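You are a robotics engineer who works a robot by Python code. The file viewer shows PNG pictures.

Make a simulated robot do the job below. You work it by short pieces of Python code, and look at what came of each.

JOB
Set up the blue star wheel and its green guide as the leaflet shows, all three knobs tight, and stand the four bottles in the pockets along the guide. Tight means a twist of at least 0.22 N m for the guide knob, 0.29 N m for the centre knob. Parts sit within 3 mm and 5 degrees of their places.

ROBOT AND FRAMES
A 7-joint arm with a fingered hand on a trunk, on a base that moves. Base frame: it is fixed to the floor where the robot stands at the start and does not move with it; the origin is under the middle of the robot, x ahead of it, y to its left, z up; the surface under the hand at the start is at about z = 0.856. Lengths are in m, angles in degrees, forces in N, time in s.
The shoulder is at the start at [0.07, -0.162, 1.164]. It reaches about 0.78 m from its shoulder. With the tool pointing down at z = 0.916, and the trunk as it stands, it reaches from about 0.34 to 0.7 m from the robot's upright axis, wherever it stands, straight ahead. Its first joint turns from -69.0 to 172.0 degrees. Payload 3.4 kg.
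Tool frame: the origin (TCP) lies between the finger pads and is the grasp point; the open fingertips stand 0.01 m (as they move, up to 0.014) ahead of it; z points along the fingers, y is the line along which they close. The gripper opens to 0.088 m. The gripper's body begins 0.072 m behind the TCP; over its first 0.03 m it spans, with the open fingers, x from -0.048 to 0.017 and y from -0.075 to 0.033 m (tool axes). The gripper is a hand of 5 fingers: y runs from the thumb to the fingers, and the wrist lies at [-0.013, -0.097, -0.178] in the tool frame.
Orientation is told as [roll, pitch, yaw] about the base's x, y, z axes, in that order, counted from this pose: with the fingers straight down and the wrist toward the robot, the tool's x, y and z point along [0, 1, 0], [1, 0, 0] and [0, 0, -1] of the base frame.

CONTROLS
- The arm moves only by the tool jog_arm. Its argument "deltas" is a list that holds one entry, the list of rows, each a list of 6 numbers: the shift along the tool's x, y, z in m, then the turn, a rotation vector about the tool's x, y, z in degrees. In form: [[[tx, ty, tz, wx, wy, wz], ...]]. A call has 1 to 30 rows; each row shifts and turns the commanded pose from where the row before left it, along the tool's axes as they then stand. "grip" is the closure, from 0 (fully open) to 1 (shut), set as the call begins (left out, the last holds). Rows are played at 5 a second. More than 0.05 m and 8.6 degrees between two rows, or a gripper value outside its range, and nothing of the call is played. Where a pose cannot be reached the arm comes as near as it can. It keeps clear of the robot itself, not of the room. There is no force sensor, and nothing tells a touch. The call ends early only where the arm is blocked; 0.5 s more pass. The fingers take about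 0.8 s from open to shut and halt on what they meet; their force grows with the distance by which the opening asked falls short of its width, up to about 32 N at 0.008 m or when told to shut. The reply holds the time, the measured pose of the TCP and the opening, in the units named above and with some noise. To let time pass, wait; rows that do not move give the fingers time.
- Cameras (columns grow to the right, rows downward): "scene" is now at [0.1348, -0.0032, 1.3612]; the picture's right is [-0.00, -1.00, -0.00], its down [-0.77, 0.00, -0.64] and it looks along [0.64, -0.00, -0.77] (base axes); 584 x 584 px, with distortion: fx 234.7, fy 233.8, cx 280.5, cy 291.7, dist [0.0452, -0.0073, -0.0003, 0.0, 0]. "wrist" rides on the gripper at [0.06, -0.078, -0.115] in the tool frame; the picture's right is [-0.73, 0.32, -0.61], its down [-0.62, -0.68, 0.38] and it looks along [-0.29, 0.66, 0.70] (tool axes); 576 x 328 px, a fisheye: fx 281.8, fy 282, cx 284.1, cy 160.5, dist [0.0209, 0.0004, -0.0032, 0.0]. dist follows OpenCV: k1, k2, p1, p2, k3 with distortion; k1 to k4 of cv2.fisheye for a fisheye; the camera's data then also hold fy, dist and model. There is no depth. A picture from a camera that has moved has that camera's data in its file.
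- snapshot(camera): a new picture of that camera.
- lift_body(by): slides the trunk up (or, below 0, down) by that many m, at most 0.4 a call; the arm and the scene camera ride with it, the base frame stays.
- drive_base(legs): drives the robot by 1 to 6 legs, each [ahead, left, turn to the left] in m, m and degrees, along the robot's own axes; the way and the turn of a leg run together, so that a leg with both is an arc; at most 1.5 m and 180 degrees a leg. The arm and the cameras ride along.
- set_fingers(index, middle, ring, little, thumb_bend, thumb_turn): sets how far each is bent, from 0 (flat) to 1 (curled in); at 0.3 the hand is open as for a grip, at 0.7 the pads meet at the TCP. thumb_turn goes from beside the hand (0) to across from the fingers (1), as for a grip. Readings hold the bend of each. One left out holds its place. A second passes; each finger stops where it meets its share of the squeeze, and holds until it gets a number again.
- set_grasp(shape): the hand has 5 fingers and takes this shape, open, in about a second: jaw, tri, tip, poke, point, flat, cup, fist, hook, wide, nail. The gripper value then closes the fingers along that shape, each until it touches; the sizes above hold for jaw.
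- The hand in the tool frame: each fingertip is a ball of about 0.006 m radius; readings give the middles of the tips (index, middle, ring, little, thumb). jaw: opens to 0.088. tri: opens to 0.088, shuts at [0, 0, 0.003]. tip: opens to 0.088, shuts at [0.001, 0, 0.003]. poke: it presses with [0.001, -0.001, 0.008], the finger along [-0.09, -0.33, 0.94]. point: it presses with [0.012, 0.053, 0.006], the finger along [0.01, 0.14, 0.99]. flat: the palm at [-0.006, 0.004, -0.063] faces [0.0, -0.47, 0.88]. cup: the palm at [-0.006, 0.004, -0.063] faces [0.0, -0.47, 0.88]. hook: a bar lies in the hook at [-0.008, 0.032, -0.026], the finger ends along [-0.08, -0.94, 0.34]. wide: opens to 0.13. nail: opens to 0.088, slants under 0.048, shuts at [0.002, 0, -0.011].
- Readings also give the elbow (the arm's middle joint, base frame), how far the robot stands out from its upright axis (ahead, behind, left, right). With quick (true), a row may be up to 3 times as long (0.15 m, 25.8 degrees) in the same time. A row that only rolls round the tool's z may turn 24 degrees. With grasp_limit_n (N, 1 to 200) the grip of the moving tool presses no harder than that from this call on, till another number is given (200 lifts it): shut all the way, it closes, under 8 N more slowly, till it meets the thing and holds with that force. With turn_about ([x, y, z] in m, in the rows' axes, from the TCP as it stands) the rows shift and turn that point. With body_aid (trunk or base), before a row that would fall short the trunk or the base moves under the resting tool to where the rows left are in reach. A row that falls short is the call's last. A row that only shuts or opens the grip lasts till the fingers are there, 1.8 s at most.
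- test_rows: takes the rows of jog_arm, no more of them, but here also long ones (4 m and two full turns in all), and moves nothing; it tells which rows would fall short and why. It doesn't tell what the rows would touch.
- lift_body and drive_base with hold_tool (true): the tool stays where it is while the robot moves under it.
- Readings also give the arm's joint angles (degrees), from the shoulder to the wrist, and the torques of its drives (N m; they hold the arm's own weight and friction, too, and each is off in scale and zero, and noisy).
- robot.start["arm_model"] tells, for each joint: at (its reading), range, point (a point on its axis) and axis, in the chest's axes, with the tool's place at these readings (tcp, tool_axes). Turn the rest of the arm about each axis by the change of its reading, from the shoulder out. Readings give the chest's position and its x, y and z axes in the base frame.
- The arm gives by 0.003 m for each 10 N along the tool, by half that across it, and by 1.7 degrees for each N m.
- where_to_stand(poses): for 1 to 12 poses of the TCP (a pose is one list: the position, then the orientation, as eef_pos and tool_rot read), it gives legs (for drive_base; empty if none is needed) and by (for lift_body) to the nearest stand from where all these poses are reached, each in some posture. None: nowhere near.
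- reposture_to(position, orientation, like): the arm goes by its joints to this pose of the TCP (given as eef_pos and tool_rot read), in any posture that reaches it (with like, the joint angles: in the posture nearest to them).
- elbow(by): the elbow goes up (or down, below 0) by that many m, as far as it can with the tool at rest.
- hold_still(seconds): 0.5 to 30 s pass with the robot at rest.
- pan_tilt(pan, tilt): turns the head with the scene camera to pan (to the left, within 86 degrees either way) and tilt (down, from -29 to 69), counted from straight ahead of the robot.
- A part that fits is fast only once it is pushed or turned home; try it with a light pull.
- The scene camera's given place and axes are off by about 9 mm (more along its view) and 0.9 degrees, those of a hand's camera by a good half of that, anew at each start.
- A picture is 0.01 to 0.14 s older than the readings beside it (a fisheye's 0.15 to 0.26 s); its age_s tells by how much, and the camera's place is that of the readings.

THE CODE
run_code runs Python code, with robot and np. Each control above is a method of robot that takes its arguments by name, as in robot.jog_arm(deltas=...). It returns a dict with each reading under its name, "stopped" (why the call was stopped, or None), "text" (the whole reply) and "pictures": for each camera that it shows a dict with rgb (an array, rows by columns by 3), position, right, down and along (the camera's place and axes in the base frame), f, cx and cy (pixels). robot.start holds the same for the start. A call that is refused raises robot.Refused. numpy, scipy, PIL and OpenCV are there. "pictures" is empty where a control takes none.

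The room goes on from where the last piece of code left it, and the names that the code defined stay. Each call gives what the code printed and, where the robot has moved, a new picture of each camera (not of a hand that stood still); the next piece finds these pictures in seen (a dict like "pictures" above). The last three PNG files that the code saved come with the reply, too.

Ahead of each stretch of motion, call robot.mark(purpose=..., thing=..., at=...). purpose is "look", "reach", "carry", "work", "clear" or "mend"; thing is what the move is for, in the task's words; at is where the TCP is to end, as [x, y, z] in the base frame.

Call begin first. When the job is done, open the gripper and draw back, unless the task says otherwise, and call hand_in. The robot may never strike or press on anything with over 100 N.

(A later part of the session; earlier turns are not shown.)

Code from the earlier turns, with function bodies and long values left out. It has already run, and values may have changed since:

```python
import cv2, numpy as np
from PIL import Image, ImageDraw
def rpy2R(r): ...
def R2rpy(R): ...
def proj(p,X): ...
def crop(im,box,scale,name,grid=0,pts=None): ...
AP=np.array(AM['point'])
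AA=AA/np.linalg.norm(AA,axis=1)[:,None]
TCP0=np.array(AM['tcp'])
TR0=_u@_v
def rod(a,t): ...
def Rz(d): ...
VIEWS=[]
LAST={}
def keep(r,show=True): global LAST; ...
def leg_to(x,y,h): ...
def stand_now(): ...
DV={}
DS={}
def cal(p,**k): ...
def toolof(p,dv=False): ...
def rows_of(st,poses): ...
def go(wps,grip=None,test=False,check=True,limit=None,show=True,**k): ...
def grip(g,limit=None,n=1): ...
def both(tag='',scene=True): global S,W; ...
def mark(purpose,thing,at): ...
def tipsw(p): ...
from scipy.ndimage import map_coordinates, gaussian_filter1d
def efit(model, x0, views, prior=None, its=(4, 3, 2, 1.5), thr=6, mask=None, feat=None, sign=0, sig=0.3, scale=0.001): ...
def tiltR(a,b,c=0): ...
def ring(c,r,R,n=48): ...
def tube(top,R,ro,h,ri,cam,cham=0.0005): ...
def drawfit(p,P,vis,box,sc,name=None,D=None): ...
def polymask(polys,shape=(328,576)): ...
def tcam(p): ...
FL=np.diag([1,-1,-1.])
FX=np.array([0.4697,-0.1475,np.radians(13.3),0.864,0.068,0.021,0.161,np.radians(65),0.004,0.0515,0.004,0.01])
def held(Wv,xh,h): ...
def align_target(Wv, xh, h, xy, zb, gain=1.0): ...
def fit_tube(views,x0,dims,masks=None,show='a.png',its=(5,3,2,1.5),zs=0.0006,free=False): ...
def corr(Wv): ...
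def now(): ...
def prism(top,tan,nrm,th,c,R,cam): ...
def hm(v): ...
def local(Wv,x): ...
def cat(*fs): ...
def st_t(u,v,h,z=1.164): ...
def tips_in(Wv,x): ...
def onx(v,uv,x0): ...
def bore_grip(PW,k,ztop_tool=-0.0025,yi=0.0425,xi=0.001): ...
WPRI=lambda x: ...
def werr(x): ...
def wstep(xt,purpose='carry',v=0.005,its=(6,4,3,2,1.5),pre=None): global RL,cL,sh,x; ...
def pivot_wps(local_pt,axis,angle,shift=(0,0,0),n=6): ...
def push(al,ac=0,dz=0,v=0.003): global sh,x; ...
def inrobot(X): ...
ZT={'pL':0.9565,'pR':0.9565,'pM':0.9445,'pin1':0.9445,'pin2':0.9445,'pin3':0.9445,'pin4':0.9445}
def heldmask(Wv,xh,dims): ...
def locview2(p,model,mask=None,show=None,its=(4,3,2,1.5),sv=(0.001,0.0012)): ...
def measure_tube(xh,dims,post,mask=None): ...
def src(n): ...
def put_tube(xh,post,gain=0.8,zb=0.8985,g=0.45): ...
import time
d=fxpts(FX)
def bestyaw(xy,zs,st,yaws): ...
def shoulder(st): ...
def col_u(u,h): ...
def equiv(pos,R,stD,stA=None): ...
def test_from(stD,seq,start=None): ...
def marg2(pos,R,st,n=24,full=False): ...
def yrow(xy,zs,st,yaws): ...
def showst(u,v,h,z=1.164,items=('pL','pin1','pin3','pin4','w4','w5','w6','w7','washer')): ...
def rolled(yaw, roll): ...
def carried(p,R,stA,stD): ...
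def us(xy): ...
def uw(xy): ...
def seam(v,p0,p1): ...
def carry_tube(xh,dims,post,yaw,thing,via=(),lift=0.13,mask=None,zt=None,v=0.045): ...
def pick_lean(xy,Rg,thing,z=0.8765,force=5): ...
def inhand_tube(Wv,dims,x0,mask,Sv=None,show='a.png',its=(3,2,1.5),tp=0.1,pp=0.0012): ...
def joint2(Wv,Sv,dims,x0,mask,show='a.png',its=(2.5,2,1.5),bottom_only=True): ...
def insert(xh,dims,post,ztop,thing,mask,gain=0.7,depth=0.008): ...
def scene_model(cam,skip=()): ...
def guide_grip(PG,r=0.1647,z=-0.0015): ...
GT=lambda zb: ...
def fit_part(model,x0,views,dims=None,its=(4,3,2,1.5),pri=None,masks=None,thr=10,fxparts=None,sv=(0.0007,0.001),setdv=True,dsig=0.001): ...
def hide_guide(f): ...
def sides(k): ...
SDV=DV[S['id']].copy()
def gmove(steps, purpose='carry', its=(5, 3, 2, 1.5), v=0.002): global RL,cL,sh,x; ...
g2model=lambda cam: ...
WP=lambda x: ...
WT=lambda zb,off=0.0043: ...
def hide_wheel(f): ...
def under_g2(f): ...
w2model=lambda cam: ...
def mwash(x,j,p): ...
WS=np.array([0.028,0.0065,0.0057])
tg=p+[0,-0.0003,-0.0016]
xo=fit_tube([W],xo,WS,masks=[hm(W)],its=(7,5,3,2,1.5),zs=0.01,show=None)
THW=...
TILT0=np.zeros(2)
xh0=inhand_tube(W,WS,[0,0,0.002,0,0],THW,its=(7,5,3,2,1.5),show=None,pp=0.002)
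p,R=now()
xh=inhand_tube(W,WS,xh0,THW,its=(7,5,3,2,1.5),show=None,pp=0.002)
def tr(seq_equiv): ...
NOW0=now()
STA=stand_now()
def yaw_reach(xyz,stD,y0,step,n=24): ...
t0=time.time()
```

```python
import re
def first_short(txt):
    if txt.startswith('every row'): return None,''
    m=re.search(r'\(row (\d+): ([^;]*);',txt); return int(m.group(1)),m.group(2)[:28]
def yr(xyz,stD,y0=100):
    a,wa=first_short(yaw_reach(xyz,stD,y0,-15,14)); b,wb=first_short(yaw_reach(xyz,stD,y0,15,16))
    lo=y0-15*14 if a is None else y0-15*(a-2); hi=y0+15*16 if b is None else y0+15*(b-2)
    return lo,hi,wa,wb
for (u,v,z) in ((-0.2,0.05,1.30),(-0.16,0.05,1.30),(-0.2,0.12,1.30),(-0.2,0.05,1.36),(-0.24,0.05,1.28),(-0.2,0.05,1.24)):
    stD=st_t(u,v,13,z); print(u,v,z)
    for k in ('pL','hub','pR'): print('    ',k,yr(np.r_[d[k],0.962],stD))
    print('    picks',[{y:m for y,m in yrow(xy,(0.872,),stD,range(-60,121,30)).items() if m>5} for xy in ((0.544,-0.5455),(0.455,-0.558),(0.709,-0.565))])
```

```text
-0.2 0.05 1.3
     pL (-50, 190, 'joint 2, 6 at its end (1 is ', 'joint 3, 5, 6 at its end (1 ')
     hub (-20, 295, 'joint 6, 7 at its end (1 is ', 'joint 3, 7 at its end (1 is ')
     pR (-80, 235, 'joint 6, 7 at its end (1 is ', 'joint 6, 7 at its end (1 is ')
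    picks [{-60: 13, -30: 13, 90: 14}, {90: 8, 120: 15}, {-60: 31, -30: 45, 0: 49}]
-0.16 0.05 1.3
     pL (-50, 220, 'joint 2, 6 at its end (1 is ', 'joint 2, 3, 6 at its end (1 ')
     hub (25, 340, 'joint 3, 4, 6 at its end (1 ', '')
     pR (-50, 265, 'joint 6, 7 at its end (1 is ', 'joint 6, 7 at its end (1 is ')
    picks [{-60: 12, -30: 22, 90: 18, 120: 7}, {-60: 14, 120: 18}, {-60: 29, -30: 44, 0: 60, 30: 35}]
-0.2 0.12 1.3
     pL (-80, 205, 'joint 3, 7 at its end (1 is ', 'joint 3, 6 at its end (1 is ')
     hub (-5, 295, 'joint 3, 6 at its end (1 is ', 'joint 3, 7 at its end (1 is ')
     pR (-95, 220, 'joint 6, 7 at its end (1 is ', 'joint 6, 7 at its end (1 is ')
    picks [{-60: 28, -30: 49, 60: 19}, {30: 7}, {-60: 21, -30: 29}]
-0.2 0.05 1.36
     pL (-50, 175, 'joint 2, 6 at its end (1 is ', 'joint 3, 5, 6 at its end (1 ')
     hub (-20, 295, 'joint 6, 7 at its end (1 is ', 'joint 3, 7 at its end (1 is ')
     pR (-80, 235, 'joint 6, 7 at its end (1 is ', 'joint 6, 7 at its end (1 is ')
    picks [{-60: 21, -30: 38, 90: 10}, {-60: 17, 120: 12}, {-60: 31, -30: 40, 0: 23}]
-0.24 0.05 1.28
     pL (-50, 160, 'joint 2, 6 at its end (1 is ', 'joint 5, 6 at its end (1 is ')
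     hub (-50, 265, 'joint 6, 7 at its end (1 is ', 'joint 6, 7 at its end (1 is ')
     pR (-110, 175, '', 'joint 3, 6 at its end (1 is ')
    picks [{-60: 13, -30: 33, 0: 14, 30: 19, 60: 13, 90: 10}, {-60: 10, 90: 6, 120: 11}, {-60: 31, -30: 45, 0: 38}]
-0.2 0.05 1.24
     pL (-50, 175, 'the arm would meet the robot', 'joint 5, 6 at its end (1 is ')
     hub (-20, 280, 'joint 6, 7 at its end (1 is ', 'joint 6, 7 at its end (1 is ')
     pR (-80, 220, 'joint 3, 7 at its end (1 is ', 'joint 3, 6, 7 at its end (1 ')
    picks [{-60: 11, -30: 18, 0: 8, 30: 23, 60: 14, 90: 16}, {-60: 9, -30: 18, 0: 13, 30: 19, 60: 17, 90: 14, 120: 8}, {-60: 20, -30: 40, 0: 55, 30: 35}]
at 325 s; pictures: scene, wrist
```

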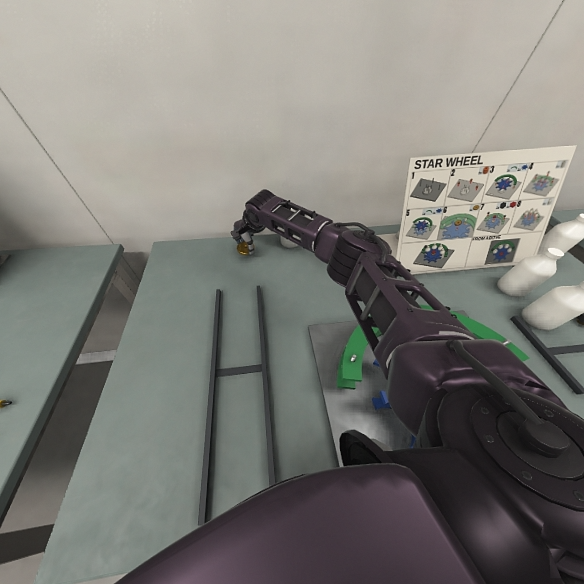

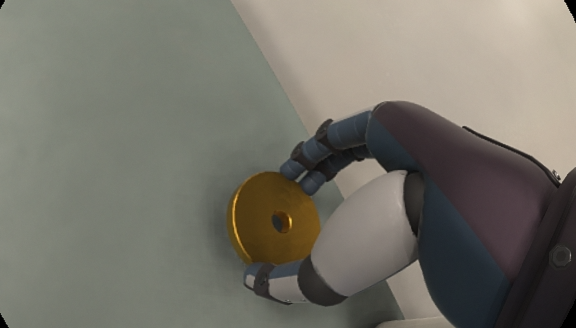

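```python
def wshift(A,B,box=(226,172,300,255)):
    a=A['rgb'].astype(np.float32); b=B['rgb'].astype(np.float32)
    fa=(a[...,0]-a[...,2])[box[1]:box[3],box[0]:box[2]]; fb=(b[...,0]-b[...,2])[box[1]:box[3],box[0]:box[2]]
    M=np.eye(2,3,dtype=np.float32); cc,M=cv2.findTransformECC(fa,fb,M,cv2.MOTION_TRANSLATION,(3,100,1e-6),None,3); return M[:,2].round(2),round(cc,3)
WL=W; print('grip->lift',wshift(VIEWS[243],WL))
keep(robot.hold_still(seconds=1.5),False); both('hold',False); print('hold',wshift(WL,W),LAST['fingertips'])
```

```text
grip->lift (array([-1.37,  0.98], dtype=float32), 0.982)
views W 246 S 244
hold (array([0.  , 0.01], dtype=float32), 1.0) [[0.0067, 0.0309, 0.0039], [-0.0082, 0.031, 0.003], [-0.0216, -0.0051, -0.0548], [-0.0318, -0.0051, -0.0591], [-0.0002, -0.0316, 0.003]]
at 326 s; pictures: scene, wrist
```

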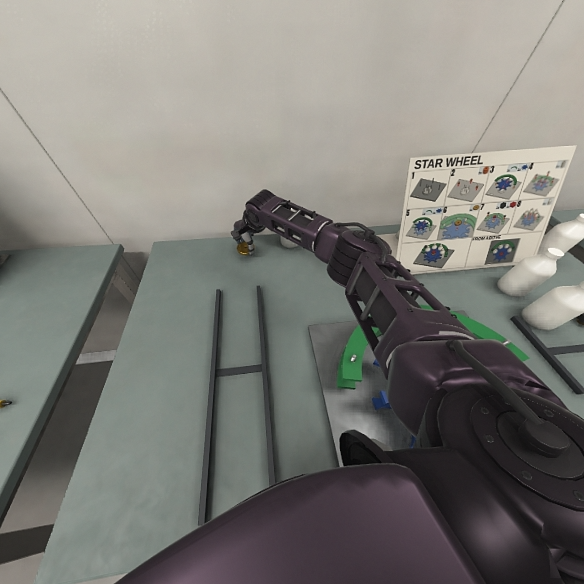

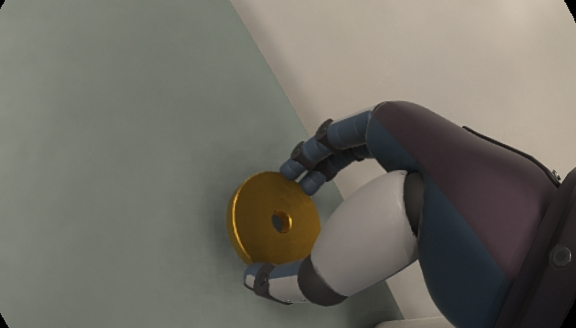

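```python
stK=st_t(-0.19,0.06,13,1.28); st=stand_now(); print(st)
dzT=0.116
pk,Rk=equiv(np.r_[FX[:2],1.012],(0,0,103),stK,st); print(pk,R2rpy(Rk))
p,R=now(); wps=[(p+[-0.03,-0.005,0.015],R),(pk,Rk)]
go(wps,test=True,v=0.035)
mark('carry','brass washer',np.r_[FX[:2],0.949]); go(wps,v=0.035); both('carry',False); print(wshift(WL,W))
```

```text
(0.193, 0.0948, np.float64(29.677365835091493), 1.1687)
[0.5285 0.2176 0.9007] [  0.       0.     119.6774]
15 rows: every row is in reach
t 330.2 at [0.5297 0.2156 0.9008] [ -0.12  -0.19 119.85] err mm [ 1.2 -2.   0.1] deg [ 0.22 -0.01  0.18] w 0.0497 
   q [61.7, 53.7, -76.1, 126.0, 85.5, -57.5, -24.2] el [0.6049, -0.1231, 1.0803] tq [8.8, 1.95, 3.01, 2.5, 0.23, 0.79, 0.14]
views W 247 S 244
(array([ 2.2 , -2.34], dtype=float32), 0.68)
at 330 s; pictures: scene, wrist
```

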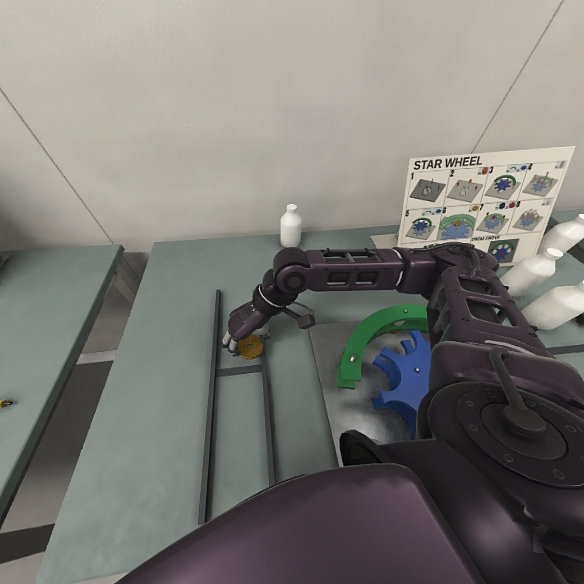

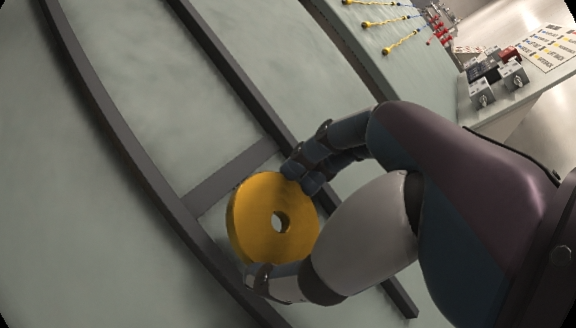

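```python
xh1=inhand_tube(W,WS,xh,THW,its=(4,3,2,1.5),show=None,pp=0.001)
r=keep(robot.lift_body(by=0.115))
r=keep(robot.drive_base(legs=[leg_to(*stK[:3])])); print(r['robot x, y, heading'],stK,r['chest position'])
CURSTAND=6; DS[6]=DS[4].copy(); both('K')
def topmodel(cam): return cat(g2model,w2model)(cam)
def locstand2(views,models,masks,its=(6,4,3,2,1.5),show='a.png'):
    n=len(views); dm=np.array([np.zeros(6) if v['cam']=='wrist' else SDV for v in views])
    def m(x,j,_):
        q=cal(views[j],dv=x[3+6*j:9+6*j],ds=x[:3]); return (*models[j](q['position']),q)
    def prior(x):
        return np.r_[x[:3]/[0.01,0.01,0.02],((x[3:].reshape(-1,6)-dm)/np.array([np.repeat((0.001,0.0012) if v['cam']=='wrist' else (0.0015,0.002),3) for v in views])).ravel()]
    x,info=efit(m,np.r_[DS[CURSTAND],dm.ravel()],views,prior=prior,its=its,thr=8,mask=masks,sig=0.4)
    DS[CURSTAND]=x[:3]
    for j,v in enumerate(views): DV[v['id']]=x[3+6*j:9+6*j]
    print('stand',(x[:3]*[1000,1000,57.3]).round(2),'dv',(x[3:].reshape(-1,6)*np.r_[[1000]*3,[57.3]*3]).round(2).tolist(),[int(d_[2].sum()) for d_ in info['D']],round(info['med'],2),round(info['inl'],2))
    if show:
        P,T,v,q=m(x,0,None); drawfit(q,P,v,(0,0,576,328),2,show,D=info['D'][0])
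locstand2([W,S],[topmodel]*2,[hm(W)|heldmask(W,xh1,WS),None])
```

```text
in hand [-0.0001  0.0004  0.0029] [-1.44 -1.3 ] 45 0.18 0.91 [0.15 0.23 0.34]
t 332.1 pos [0.5328, 0.2175, 1.0156] rot [-0.1, -0.1, 119.8] w 0.0494 q [63.5, 54.0, -78.0, 126.2, 85.9, -56.4, -24.0] stop None
t 334.4 pos [0.4735, -0.1482, 1.0168] rot [-0.2, -0.2, 102.4] w 0.0495 q [63.5, 54.1, -78.0, 126.2, 86.0, -56.4, -24.0] stop None
[0.1102, -0.1621, 12.2] (np.float64(0.11537895185913084), np.float64(-0.16796054906678126), 13, 1.28) [0.1132, -0.1647, 1.2834]
views W 248 S 249
stand [-0.95 -0.2   0.1 ] dv [[0.16, 0.31, -0.34, -0.03, -0.04, 0.0], [0.1, -1.39, -0.14, -0.0, -0.1, 0.08]] [124, 314] 0.16 0.81
at 334 s; pictures: scene, wrist, a.png
```

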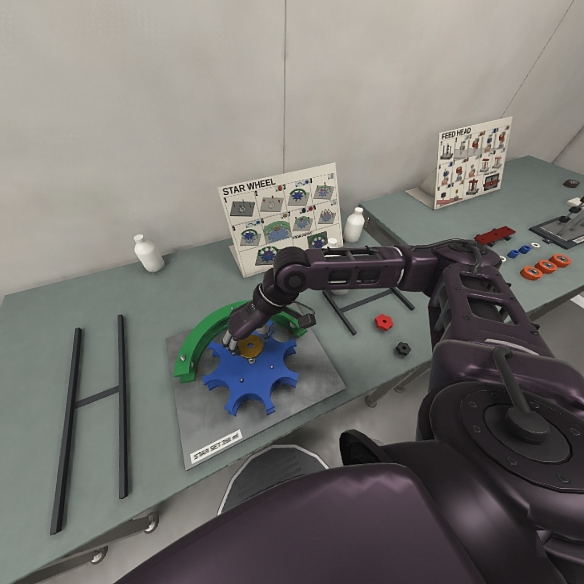

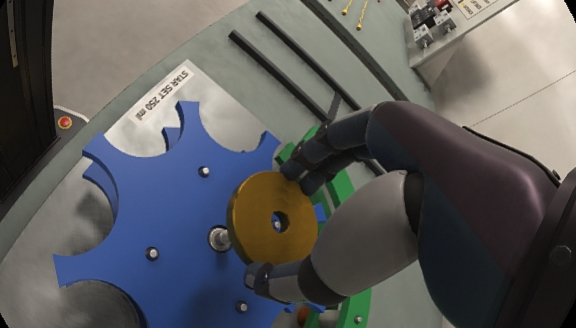

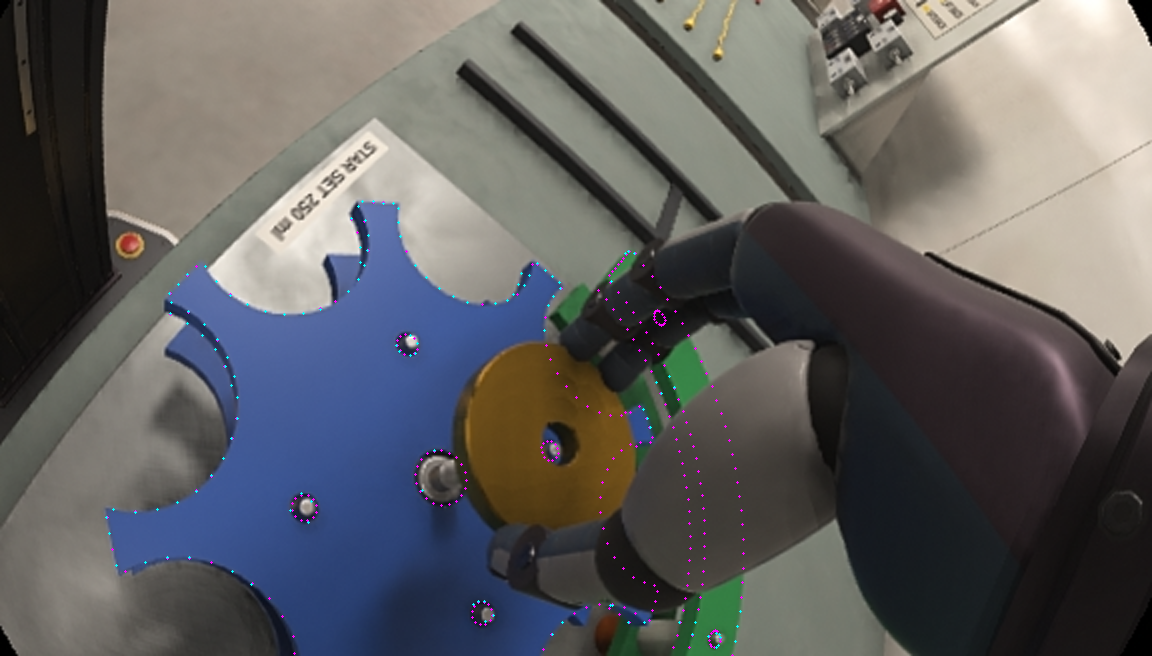

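```python
SDV=DV[S['id']].copy()
xh=np.array([-0.0003,0.0003,0.0027,0,0]); ZT['hub']=0.9637
tg,Rg=align_target(W,xh,WS[1],FX[:2],0.970,1.0)
mark('carry','brass washer',tg); go([(tg+[0,0,0.015],Rg),(tg,Rg)],v=0.015,vend=0.005,blend=0.005); both('washer_hover')
locview2(W,topmodel,heldmask(W,xh,WS)); locview2(S,topmodel,sv=(0.0015,0.002))
def joint3(Wv,Sv,dims,x0,mask,show='a.png',its=(4,3,2,1.5),tp=0.03):
    q=tcam(Wv); ps=cal(Sv); t,Rt=toolof(Wv,True); x0=np.array(x0,float)
    def m(x,j,p):
        if j==0: return tube(x[:3],tiltR(x[3],x[4])@FL,*dims,p['position'])
        return tube(t+Rt@x[:3],Rt@tiltR(x[3],x[4])@FL,*dims,p['position'])
    x,info=efit(m,x0,[q,ps],mask=[mask,None],prior=lambda x:np.r_[(x[3:5]-TILT0)/tp],its=its)
    print('joint',x[:3],np.degrees(x[3:]).round(2),[int(d_[2].sum()) for d_ in info['D']],round(info['med'],2),(info['sd'][:3]*1000).round(2))
    P,T,v=m(x,0,q); c=proj(q,x[:3])[0]; im=drawfit(q,P,v,(c[0]-70,c[1]-60,c[0]+50,c[1]+60),6,None,D=info['D'][0])
    P,T,v=m(x,1,ps); c=proj(ps,t+Rt@x[:3])[0].round(); im2=drawfit(ps,P,v,(c[0]-30,c[1]-30,c[0]+30,c[1]+30),12,None,D=info['D'][1])
    h=min(len(im),len(im2)); Image.fromarray(np.hstack([im[:h],im2[:h]])).save(show); return x
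xh=joint3(W,S,WS,xh,THW)
top,b,ax=held(W,xh,WS[1]); print('off mm',((b[:2]-FX[:2])*1000).round(2),b[2],ax)
```

```text
t 335.8 at [ 0.4717 -0.1464  0.98  ] [ -0.11  -0.16 102.46] err mm [0.1 0.8 0.4] deg [ 0.15 -0.11 -0.01] w 0.0495 
   q [59.1, 52.8, -80.1, 123.4, 81.7, -53.2, -26.1] el [0.4412, -0.4904, 1.1794] tq [9.0, 1.97, 3.18, 2.96, 0.2, 0.67, 0.15]
views W 250 S 251
loc 250 [-0.52 -0.73 -0.43  0.01 -0.07  0.07] 125 0.2 0.88 [0.17 0.16 0.18]
loc 251 [ 0.13 -0.72  0.75 -0.06 -0.07 -0.01] 322 0.18 0.79 [0.81 0.96 0.79]
joint [ 0.0006 -0.0002  0.002 ] [0.05 1.84] [37, 70] 0.16 [0.07 0.12 0.18]
off mm [-1.56 -0.81] 0.9711015357743571 [0.0285 0.0044 0.9996]
at 336 s; pictures: scene, wrist, a.png
```

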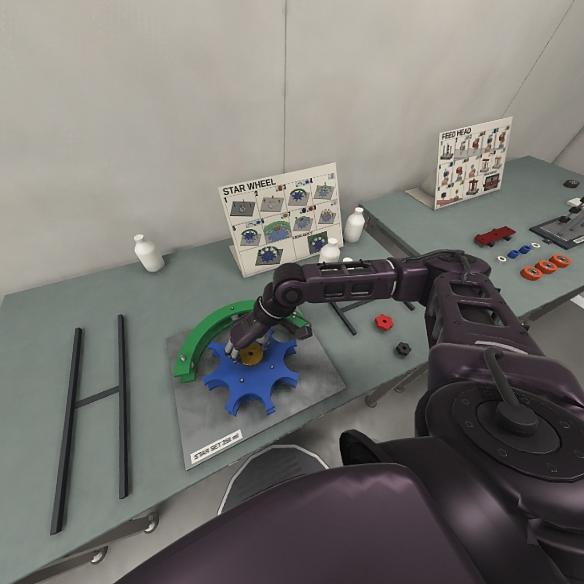

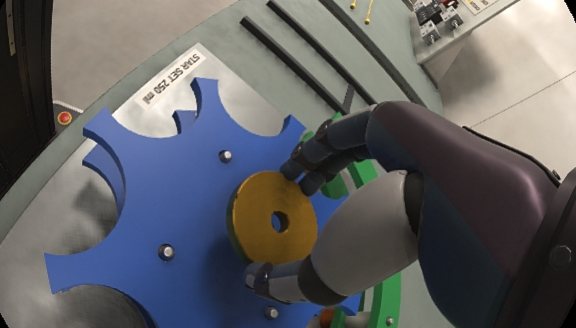

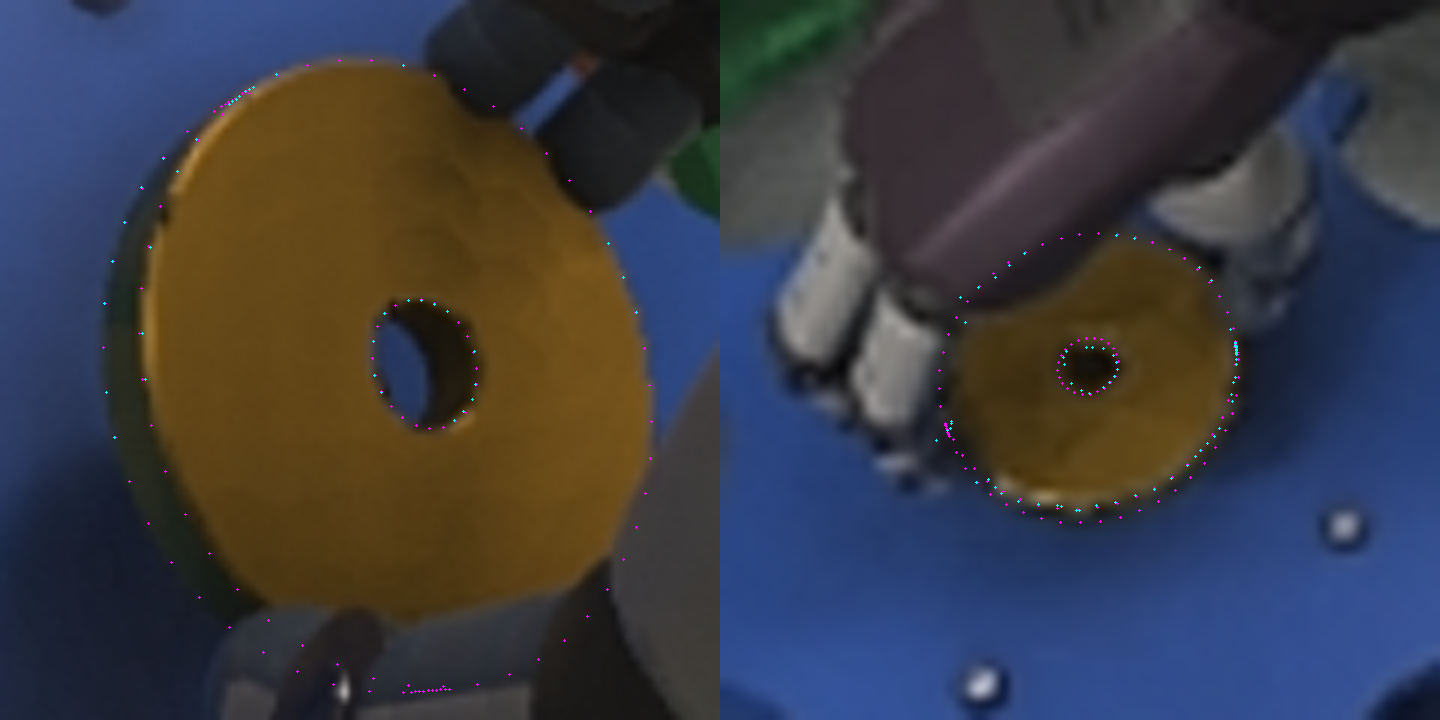

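```python
tg,Rg=align_target(W,xh,WS[1],FX[:2],0.9585,0.4)
mark('carry','brass washer',tg); go([(tg+[0,0,0.009],Rg),(tg,Rg)],v=0.004,vend=0.003,blend=0.002); both('washer_ins')
locview2(W,topmodel,heldmask(W,xh,WS)); locview2(S,topmodel,sv=(0.0015,0.002))
x2=joint3(W,S,WS,xh,THW,its=(7,5,3,2,1.5))
top,b,ax=held(W,x2,WS[1]); print('off mm',((b[:2]-FX[:2])*1000).round(2),b[2],ax)
```

```text
t 337.4 at [ 0.473  -0.1458  0.9677] [ -0.54  -0.07 102.44] err mm [-0.1 -0.2  0.3] deg [-0.1   0.21 -0.02] w 0.0314 
   q [57.8, 52.3, -80.7, 122.1, 80.2, -52.2, -27.0] el [0.4367, -0.4895, 1.1755] tq [7.92, 2.9, 2.66, 2.76, 0.13, 0.59, 0.13]
views W 252 S 253
loc 252 [ 0.36 -0.53  0.18 -0.02 -0.1   0.04] 115 0.17 0.93 [0.17 0.15 0.17]
loc 253 [ 0.39 -0.55  0.02 -0.07 -0.08  0.04] 301 0.15 0.83 [0.82 0.98 0.76]
joint [0.0051 0.0011 0.0047] [  4.62 -15.85] [16, 84] 0.18 [0.15 0.12 0.28]
off mm [-1.78  0.15] 0.9569104040543365 [-0.2939  0.0159  0.9557]
at 338 s; pictures: scene, wrist, a.png
```

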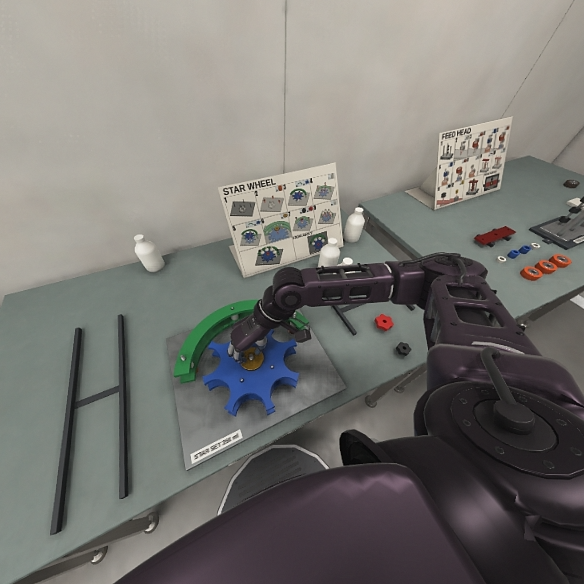

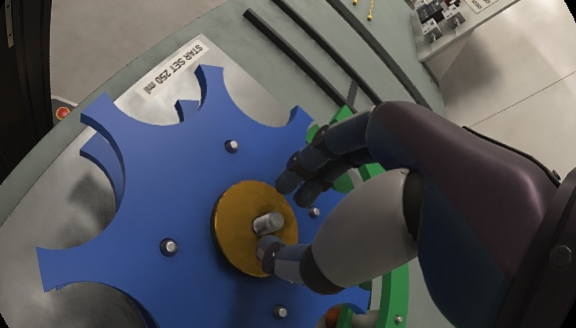

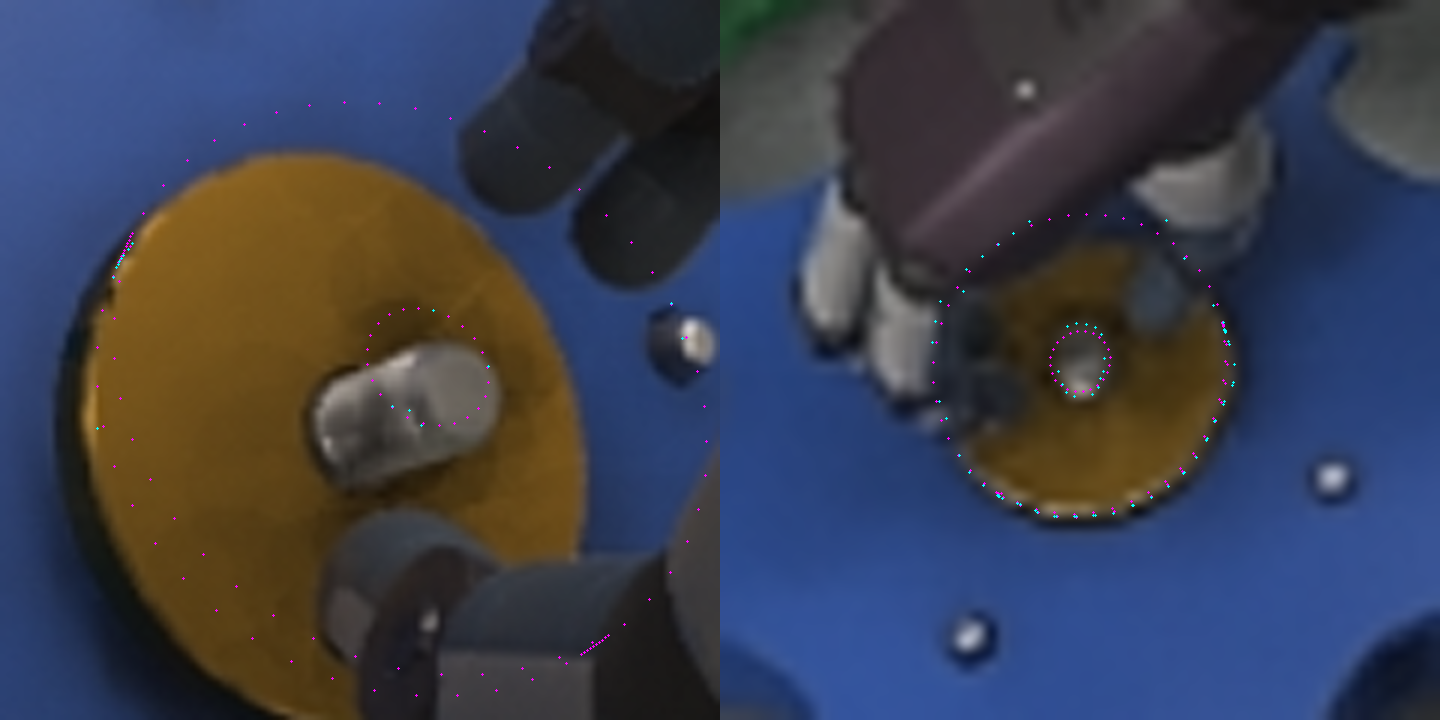

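```python
p,R=now(); tg=p+[0,0,0.045]; mark('clear','brass washer',tg); go([(tg,R)],grip=0.3,v=0.02); both('washer_done')
locview2(W,topmodel); locview2(S,topmodel,sv=(0.0015,0.002))
xs=fit_tube([W,S],np.r_[FX[:2],0.947],WS,masks=[hm(W),None],zs=0.005,its=(7,5,3,2,1.5),show=None)
KN={'red':np.array([0.544,-0.5455,0.8765]),'k2':np.array([0.455,-0.558,0.877]),'k1':np.array([0.709,-0.565,0.877])}
def tiles(items,n=4,sz=400):
    ims=[]
    for v,X,h in items:
        q=cal(VIEWS[v]); c=proj(q,X)[0].round(); im=crop(q['rgb'],(c[0]-h,c[1]-h,c[0]+h,c[1]+h),sz/(2*h),None); o=np.zeros((sz,sz,3),np.uint8); im=np.array(im)[:sz,:sz]; o[:im.shape[0],:im.shape[1]]=im; ims.append(o)
    while len(ims)%n: ims.append(ims[0]*0)
    return np.vstack([np.hstack(ims[i:i+n]) for i in range(0,len(ims),n)])
Image.fromarray(tiles([(130,KN['red'],40),(131,KN['red'],50),(130,KN['k2'],40),(131,KN['k2'],50),(40,KN['k1'],35),(42,KN['k1'],40),(31,KN['red'],40),(31,KN['k1'],40)])).save('a.png')
```

```text
t 339.9 at [ 0.4726 -0.1459  1.0126] [ -0.61  -0.07 102.38] err mm [-0.3 -0.3  0. ] deg [ 0.02 -0.08 -0.06] w 0.0625 
   q [62.5, 53.5, -77.5, 126.2, 84.4, -56.6, -23.4] el [0.4438, -0.4917, 1.1936] tq [8.31, 1.73, 2.78, 1.73, 0.22, 0.58, 0.02]
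views W 254 S 255
loc 254 [-0.36 -1.23 -0.38 -0.02 -0.09  0.02] 145 0.18 0.87 [0.26 0.21 0.21]
loc 255 [ 0.43 -1.27 -0.23 -0.   -0.08  0.06] 310 0.17 0.78 [0.84 0.95 0.75]
tube [ 0.4721 -0.1472  0.9485] 146 0.19 0.88 [0.07 0.09 0.2 ]
at 340 s; pictures: scene, wrist, a.png
```

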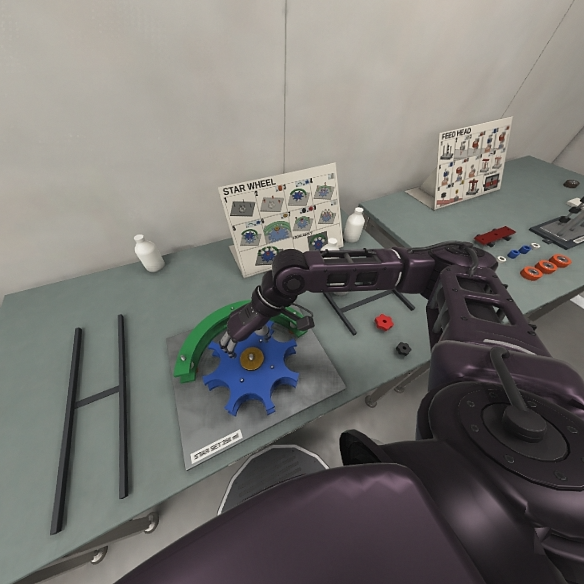

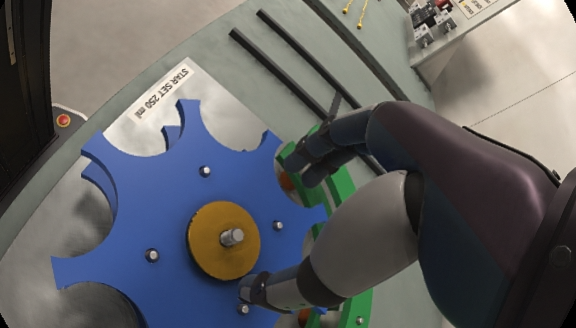

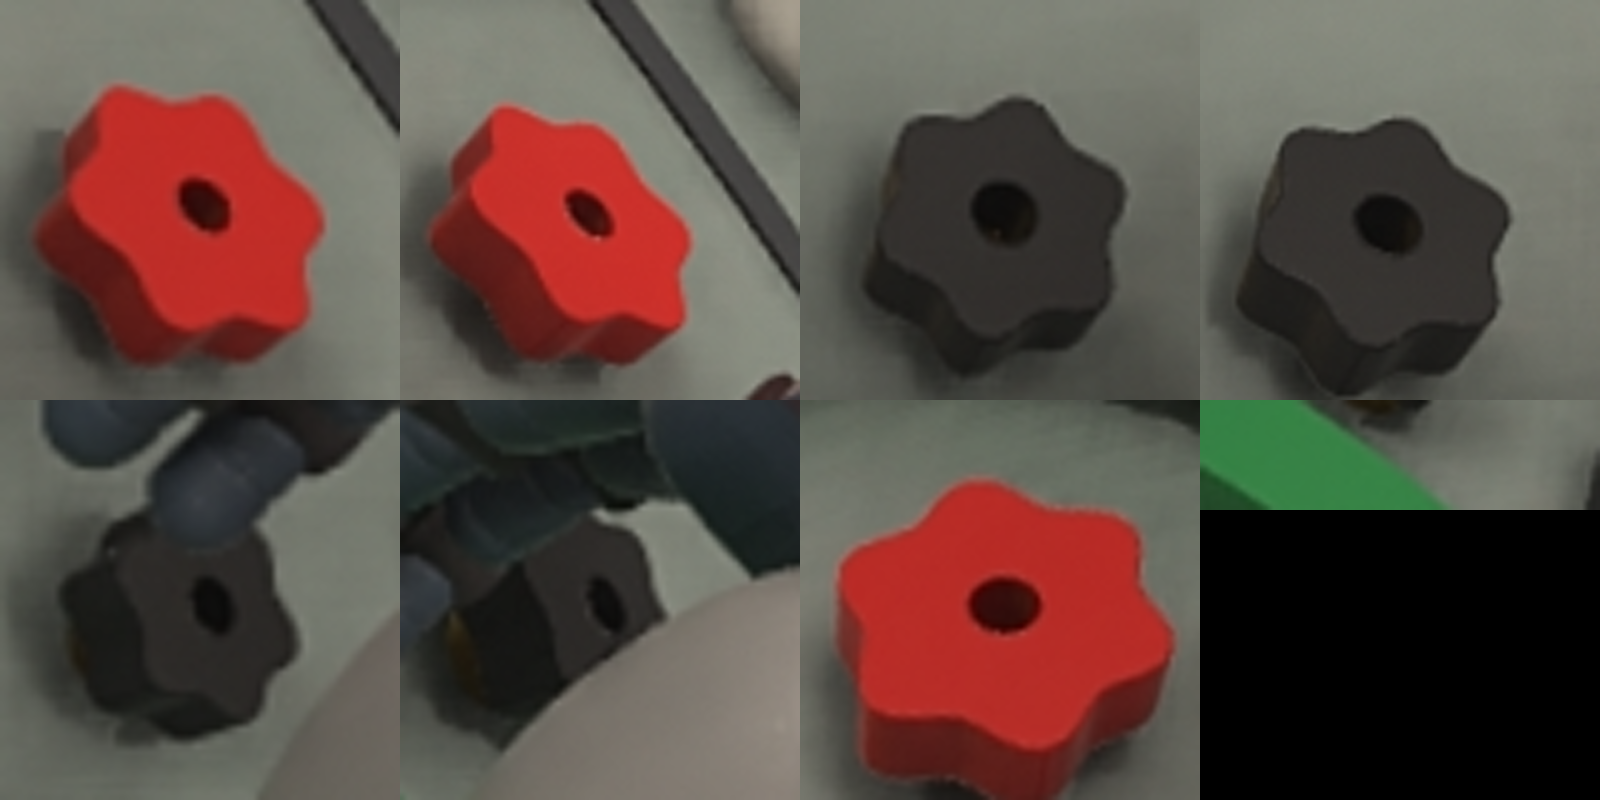

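```python
def knob(c,R,cam,k):
    r0,a,th,rh=k[:4]; an=np.linspace(0,2*np.pi,72,endpoint=False); r=r0+a*np.cos(6*an); dr=-6*a*np.sin(6*an)
    u=np.c_[np.cos(an),np.sin(an),0*an]; t=np.c_[-np.sin(an),np.cos(an),0*an]; P=u*r[:,None]; T=u*dr[:,None]+t*r[:,None]; T/=np.linalg.norm(T,axis=1)[:,None]; N=np.c_[T[:,1],-T[:,0],0*an]
    P,T,v=prism(P,T,N,th,c,R,cam); n=72
    L=(P[n:]-c)@R; cl=(cam-c)@R
    for f in (0.3,0.6,1.0):
        X=L+(cl-L)*(f*th/(cl[2]+th)); v[n:]&=~(np.hypot(X[:,0],X[:,1])<r0+a*np.cos(6*np.arctan2(X[:,1],X[:,0]))-1e-4)
    P2,T2,_=ring(c,rh,R,16)
    return np.vstack([P,P2]),np.vstack([T,T2]),np.r_[v,np.ones(16,bool)]
def knob_init(c,k,views,masks=None):
    # best turn by edge strength
    best=[]
    for ph in np.arange(0,60,3):
        s=0
        for j,p in enumerate(views):
            P,T,v=knob(np.array(c),Rz(ph),p['position'],k); v=v.copy(); v[72:]=False; uv=proj(p,P[v]); g=p['rgb'].astype(np.float32)
            G_=np.sqrt(sum(cv2.Sobel(g[...,i],cv2.CV_32F,1,0)**2+cv2.Sobel(g[...,i],cv2.CV_32F,0,1)**2 for i in range(3))); G_=cv2.GaussianBlur(np.minimum(G_,150),(0,0),0.8)
            s+=map_coordinates(G_,[uv[:,1],uv[:,0]],order=1).mean()
        best.append((s,ph))
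    return max(best)[1]
def knob_fit0(c,k,ids,name):
    vs=[cal(VIEWS[i]) for i in ids]; ph=knob_init(c,k,vs)
    def m(x,j,p): return knob(x[:3],rod([0,0,1],x[3]),p['position'],x[4:8])
    x,info=efit(m,np.r_[c,np.radians(ph),k],vs,its=(4,3,2,1.5,1.5),mask=[hm(v) for v in vs],thr=5)
    print(name,x[:3],np.degrees(x[3]).round(1),x[4:],info['n'],round(info['med'],2),(info['sd']*1000).round(2))
    ims=[]
    for j,p in enumerate(vs):
        P,T,v=m(x,j,p); c_=proj(p,x[:3])[0].round(); h=45 if p['cam']=='wrist' else 22.5; im=drawfit(p,P,v,(c_[0]-h,c_[1]-h,c_[0]+h,c_[1]+h),180/h,D=info['D'][j]); o=np.zeros((360,360,3),np.uint8); im=im[:360,:360]; o[:im.shape[0],:im.shape[1]]=im; ims.append(o)
    while len(ims)<4: ims.append(ims[0]*0)
    return x,np.hstack(ims)
xr,i1=knob_fit0(KN['red'],[0.0235,0.0022,0.014,0.005],(130,131,31,255),'red')
x2_,i2=knob_fit0(KN['k2'],[0.018,0.0018,0.014,0.005],(130,131,132,255),'k2')
x1_,i3=knob_fit0(KN['k1'],[0.018,0.0018,0.014,0.005],(40,138,139,230),'k1')
Image.fromarray(np.vstack([i1,i2,i3])).save('a.png')
```

```text
red [ 0.5441 -0.5459  0.8762] 51.5 [0.0232 0.0023 0.0135 0.0052] 250 0.2 [0.13 0.08 0.15 3.57 0.04 0.05 0.13 0.07]
k2 [ 0.4542 -0.559   0.8759] 3.4 [0.0161 0.0017 0.0138 0.0044] 224 0.25 [0.08 0.08 0.15 3.35 0.03 0.04 0.12 0.06]
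k1 [ 0.7113 -0.567   0.8755] -1.1 [0.0157 0.0017 0.014  0.0039] 121 0.21 [0.06 0.06 0.09 5.83 0.04 0.05 0.18 0.07]
at 340 s; pictures: a.png
```

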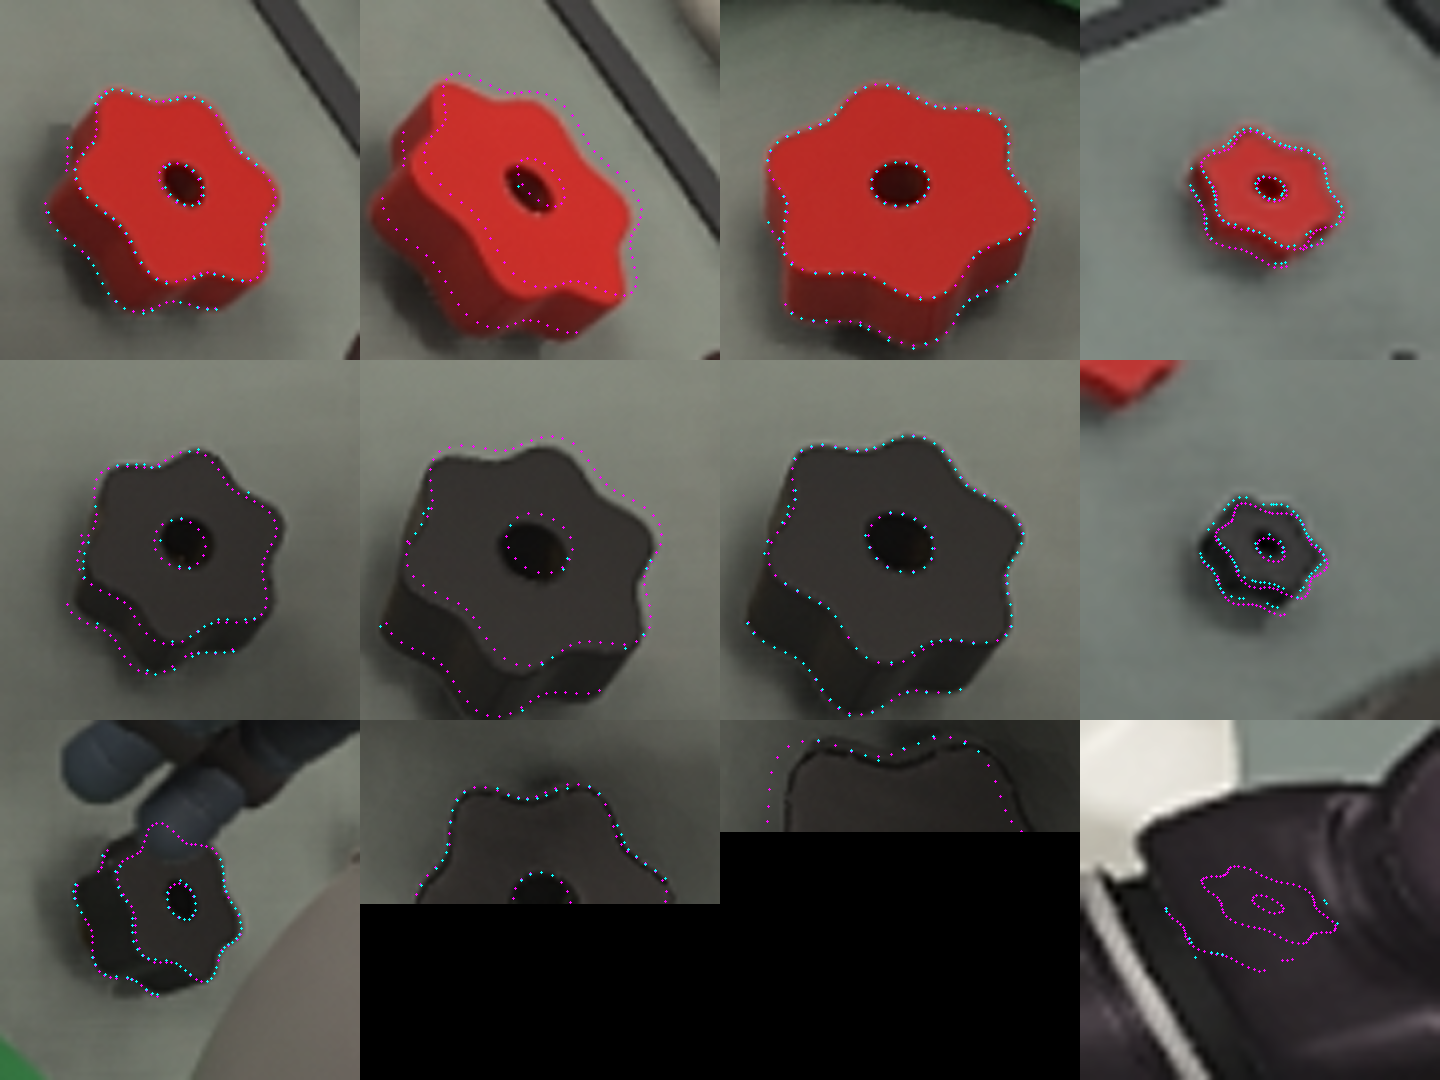

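```python
KB=np.array([0.0160,0.0017,0.0138,0.0043]); KR=np.array([0.0232,0.0023,0.0136,0.0052]); KH=0.0235
KP={'red':np.r_[xr[:3],0,0,xr[3]],'k2':np.r_[x2_[:3],0,0,x2_[3]],'k1':np.r_[x1_[:3],0,0,x1_[3]]}
knobB=lambda c,R,cam,k=None:knob(c,R,cam,KB); knobR=lambda c,R,cam,k=None:knob(c,R,cam,KR)
NOW0=now(); STA=stand_now()
for k in ('pL','hub','pR'): print(k,yr(np.r_[d[k],0.965],STA))
p,R=now(); Rk=rpy2R((0,0,93.4)); hv=np.r_[KP['k2'][:2],0.912]
wps=[(np.r_[0.47,-0.33,1.01],(0,0,98)),(hv+[0,0,0.06],Rk),(hv,Rk)]
go(wps+[(hv-[0,0,0.04],Rk)],test=True,v=0.045)
mark('reach','black knob',hv-[0,0,0.04]); go(wps,grip=0.42,v=0.045); both('k2_hover')
def knob_fit(x0,views,model,masks=None,pri=None,its=(5,3,2,1.5),show='a.png',fx=None,thr=5):
    x0=np.array(x0,float)
    if pri is None: pri=lambda x:np.r_[(x[2]-x0[2])/0.0007,x[3:5]/0.003]
    x,sh=fit_part(model,x0,views,its=its,pri=pri,masks=masks,thr=thr,fxparts=fx,sv=(0.0001,0.0001) if fx is None else (0.001,0.0012),setdv=fx is not None)
    if show:
        ims=[]
        for j,v in enumerate(views):
            c=proj(cal(v),x[:3])[0].round(); h=60 if v['cam']=='wrist' else 24; im=sh(j,(c[0]-h,c[1]-h,c[0]+h,c[1]+h),360/h); o=np.zeros((720,720,3),np.uint8); im=im[:720,:720]; o[:im.shape[0],:im.shape[1]]=im; ims.append(o)
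        Image.fromarray(np.hstack(ims)).save(show)
    return x
xk=knob_fit(KP['k2'],[W],knobB,its=(7,5,3,2,1.5))
```

```text
pL (-50, 190, 'joint 2, 6 at its end (1 is ', 'joint 3, 5, 6 at its end (1 ')
hub (-20, 310, 'joint 6, 7 at its end (1 is ', 'joint 3, 7 at its end (1 is ')
pR (-80, 235, 'joint 6, 7 at its end (1 is ', 'joint 6, 7 at its end (1 is ')
14 rows: every row is in reach
t 343.5 at [ 0.4555 -0.5605  0.9139] [-0.1  0.3 93.6] err mm [ 1.2 -1.5  1.9] deg [-0.3  -0.12  0.2 ] w 0.0514 
   q [46.9, 93.3, -92.9, 81.0, 145.2, -59.9, -125.8] el [0.2864, -0.6075, 1.2769] tq [3.08, 10.07, 2.15, -0.28, 0.32, -0.22, 0.14]
views W 256 S 257
pose [ 0.4552 -0.5585  0.8769] [-1.02  0.03  3.17] [] [91] med 0.16 inl 0.95 sd [0.17 0.2  0.39 0.4  0.17 0.36] dv [[0.0, -0.0, -0.0]]
at 344 s; pictures: scene, wrist, a.png
```

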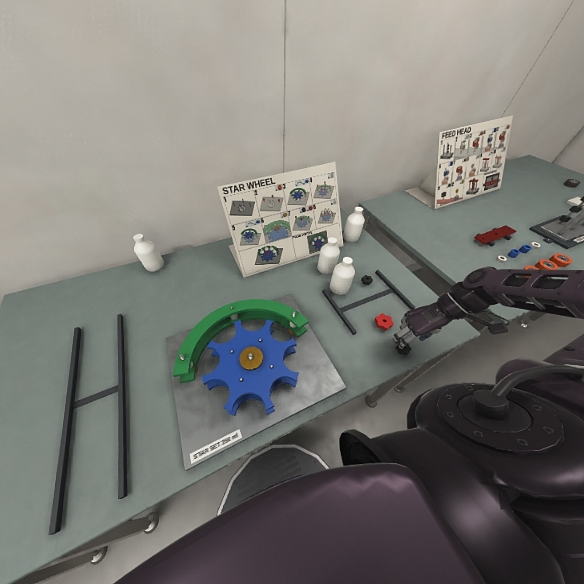

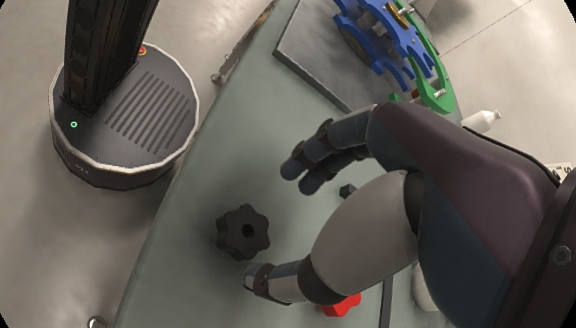

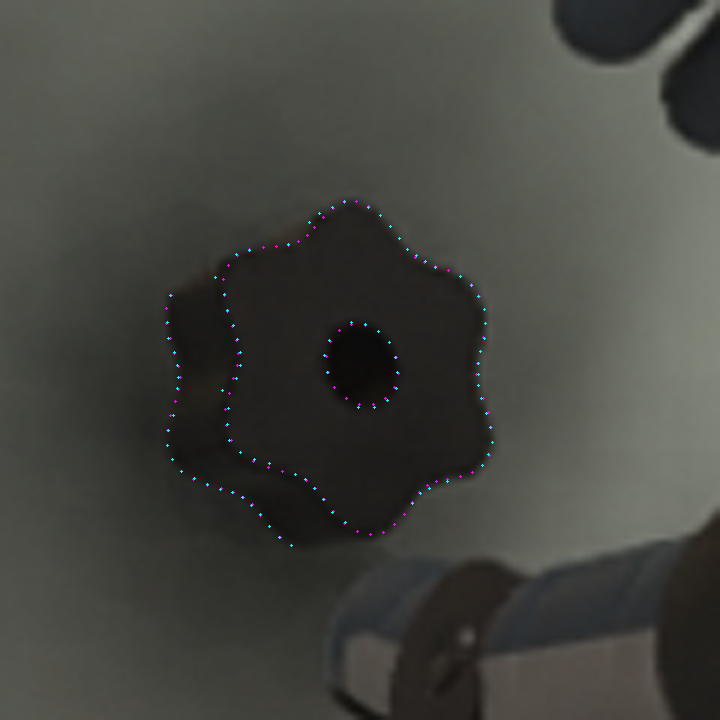

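```python
def pick_knob(xk,yaw0,thing,force=12,ly=-0.002,model=None):
    yaw=np.degrees(xk[5])+30; yaw+=60*round((yaw0-yaw)/60); Rg=rpy2R((0,0,yaw))
    tg=xk[:3]-Rg@np.array([0,ly,-0.0032])+corr(W); p,R=now()
    mark('reach',thing,tg); go([(np.r_[tg[:2],min(p[2]-0.005,tg[2]+0.022)],Rg),(tg,Rg)],v=0.018,vend=0.005,blend=0.006)
    grip(1.0,force); both('knob_gripped')
    return yaw
KM=polymask([[(252,328),(252,255),(262,243),(300,246),(312,240),(316,215),(345,182),(318,205),(300,205),(272,196),(272,170),(320,115),(400,95),(576,160),(576,328)]])
pick_knob(xk,93,'black knob')
xk=knob_fit(xk,[W],knobB,masks=[KM],its=(7,5,3,2,1.5),pri=lambda x,z=xk[2]:np.r_[(x[2]-z)/0.001,x[3:5]/0.02])
cL,RL=local(W,xk); print(cL,tips_in(W,xk)[[0,1,4]])
```

```text
t 345.0 at [ 0.4562 -0.5553  0.8727] [ 0.21 -0.06 93.1 ] err mm [ 1.1  1.3 -1. ] deg [ 0.05  0.21 -0.07] w 0.0514 
   q [43.5, 87.4, -95.5, 75.2, 150.3, -56.8, -131.2] el [0.3074, -0.5992, 1.2497] tq [3.13, 9.4, 1.76, -0.8, 0.36, -0.4, 0.05]
grip 1.0 w 0.0246 tips [[0.0073, 0.0181, 0.004], [-0.0067, 0.0181, 0.0036], [-0.0208, -0.0067, -0.0503], [-0.0302, -0.0069, -0.0558], [0.0002, -0.0207, 0.0026]] bend [0.59, 0.59, 0.98, 0.99, 0.58, 1.0] None
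views W 258 S 259
pose [ 0.4551 -0.5573  0.8764] [-0.97  0.51  3.64] [] [57] med 0.16 inl 0.93 sd [0.19 0.23 0.36 0.51 0.53 0.5 ] dv [[-0.0, -0.0, 0.0]]
[ 0.001  -0.0018 -0.0037] [[-0.0061  0.0201 -0.0074]
 [ 0.0079  0.02   -0.0069]
 [ 0.0007 -0.0188 -0.0066]]
at 347 s; pictures: scene, wrist, a.png
```

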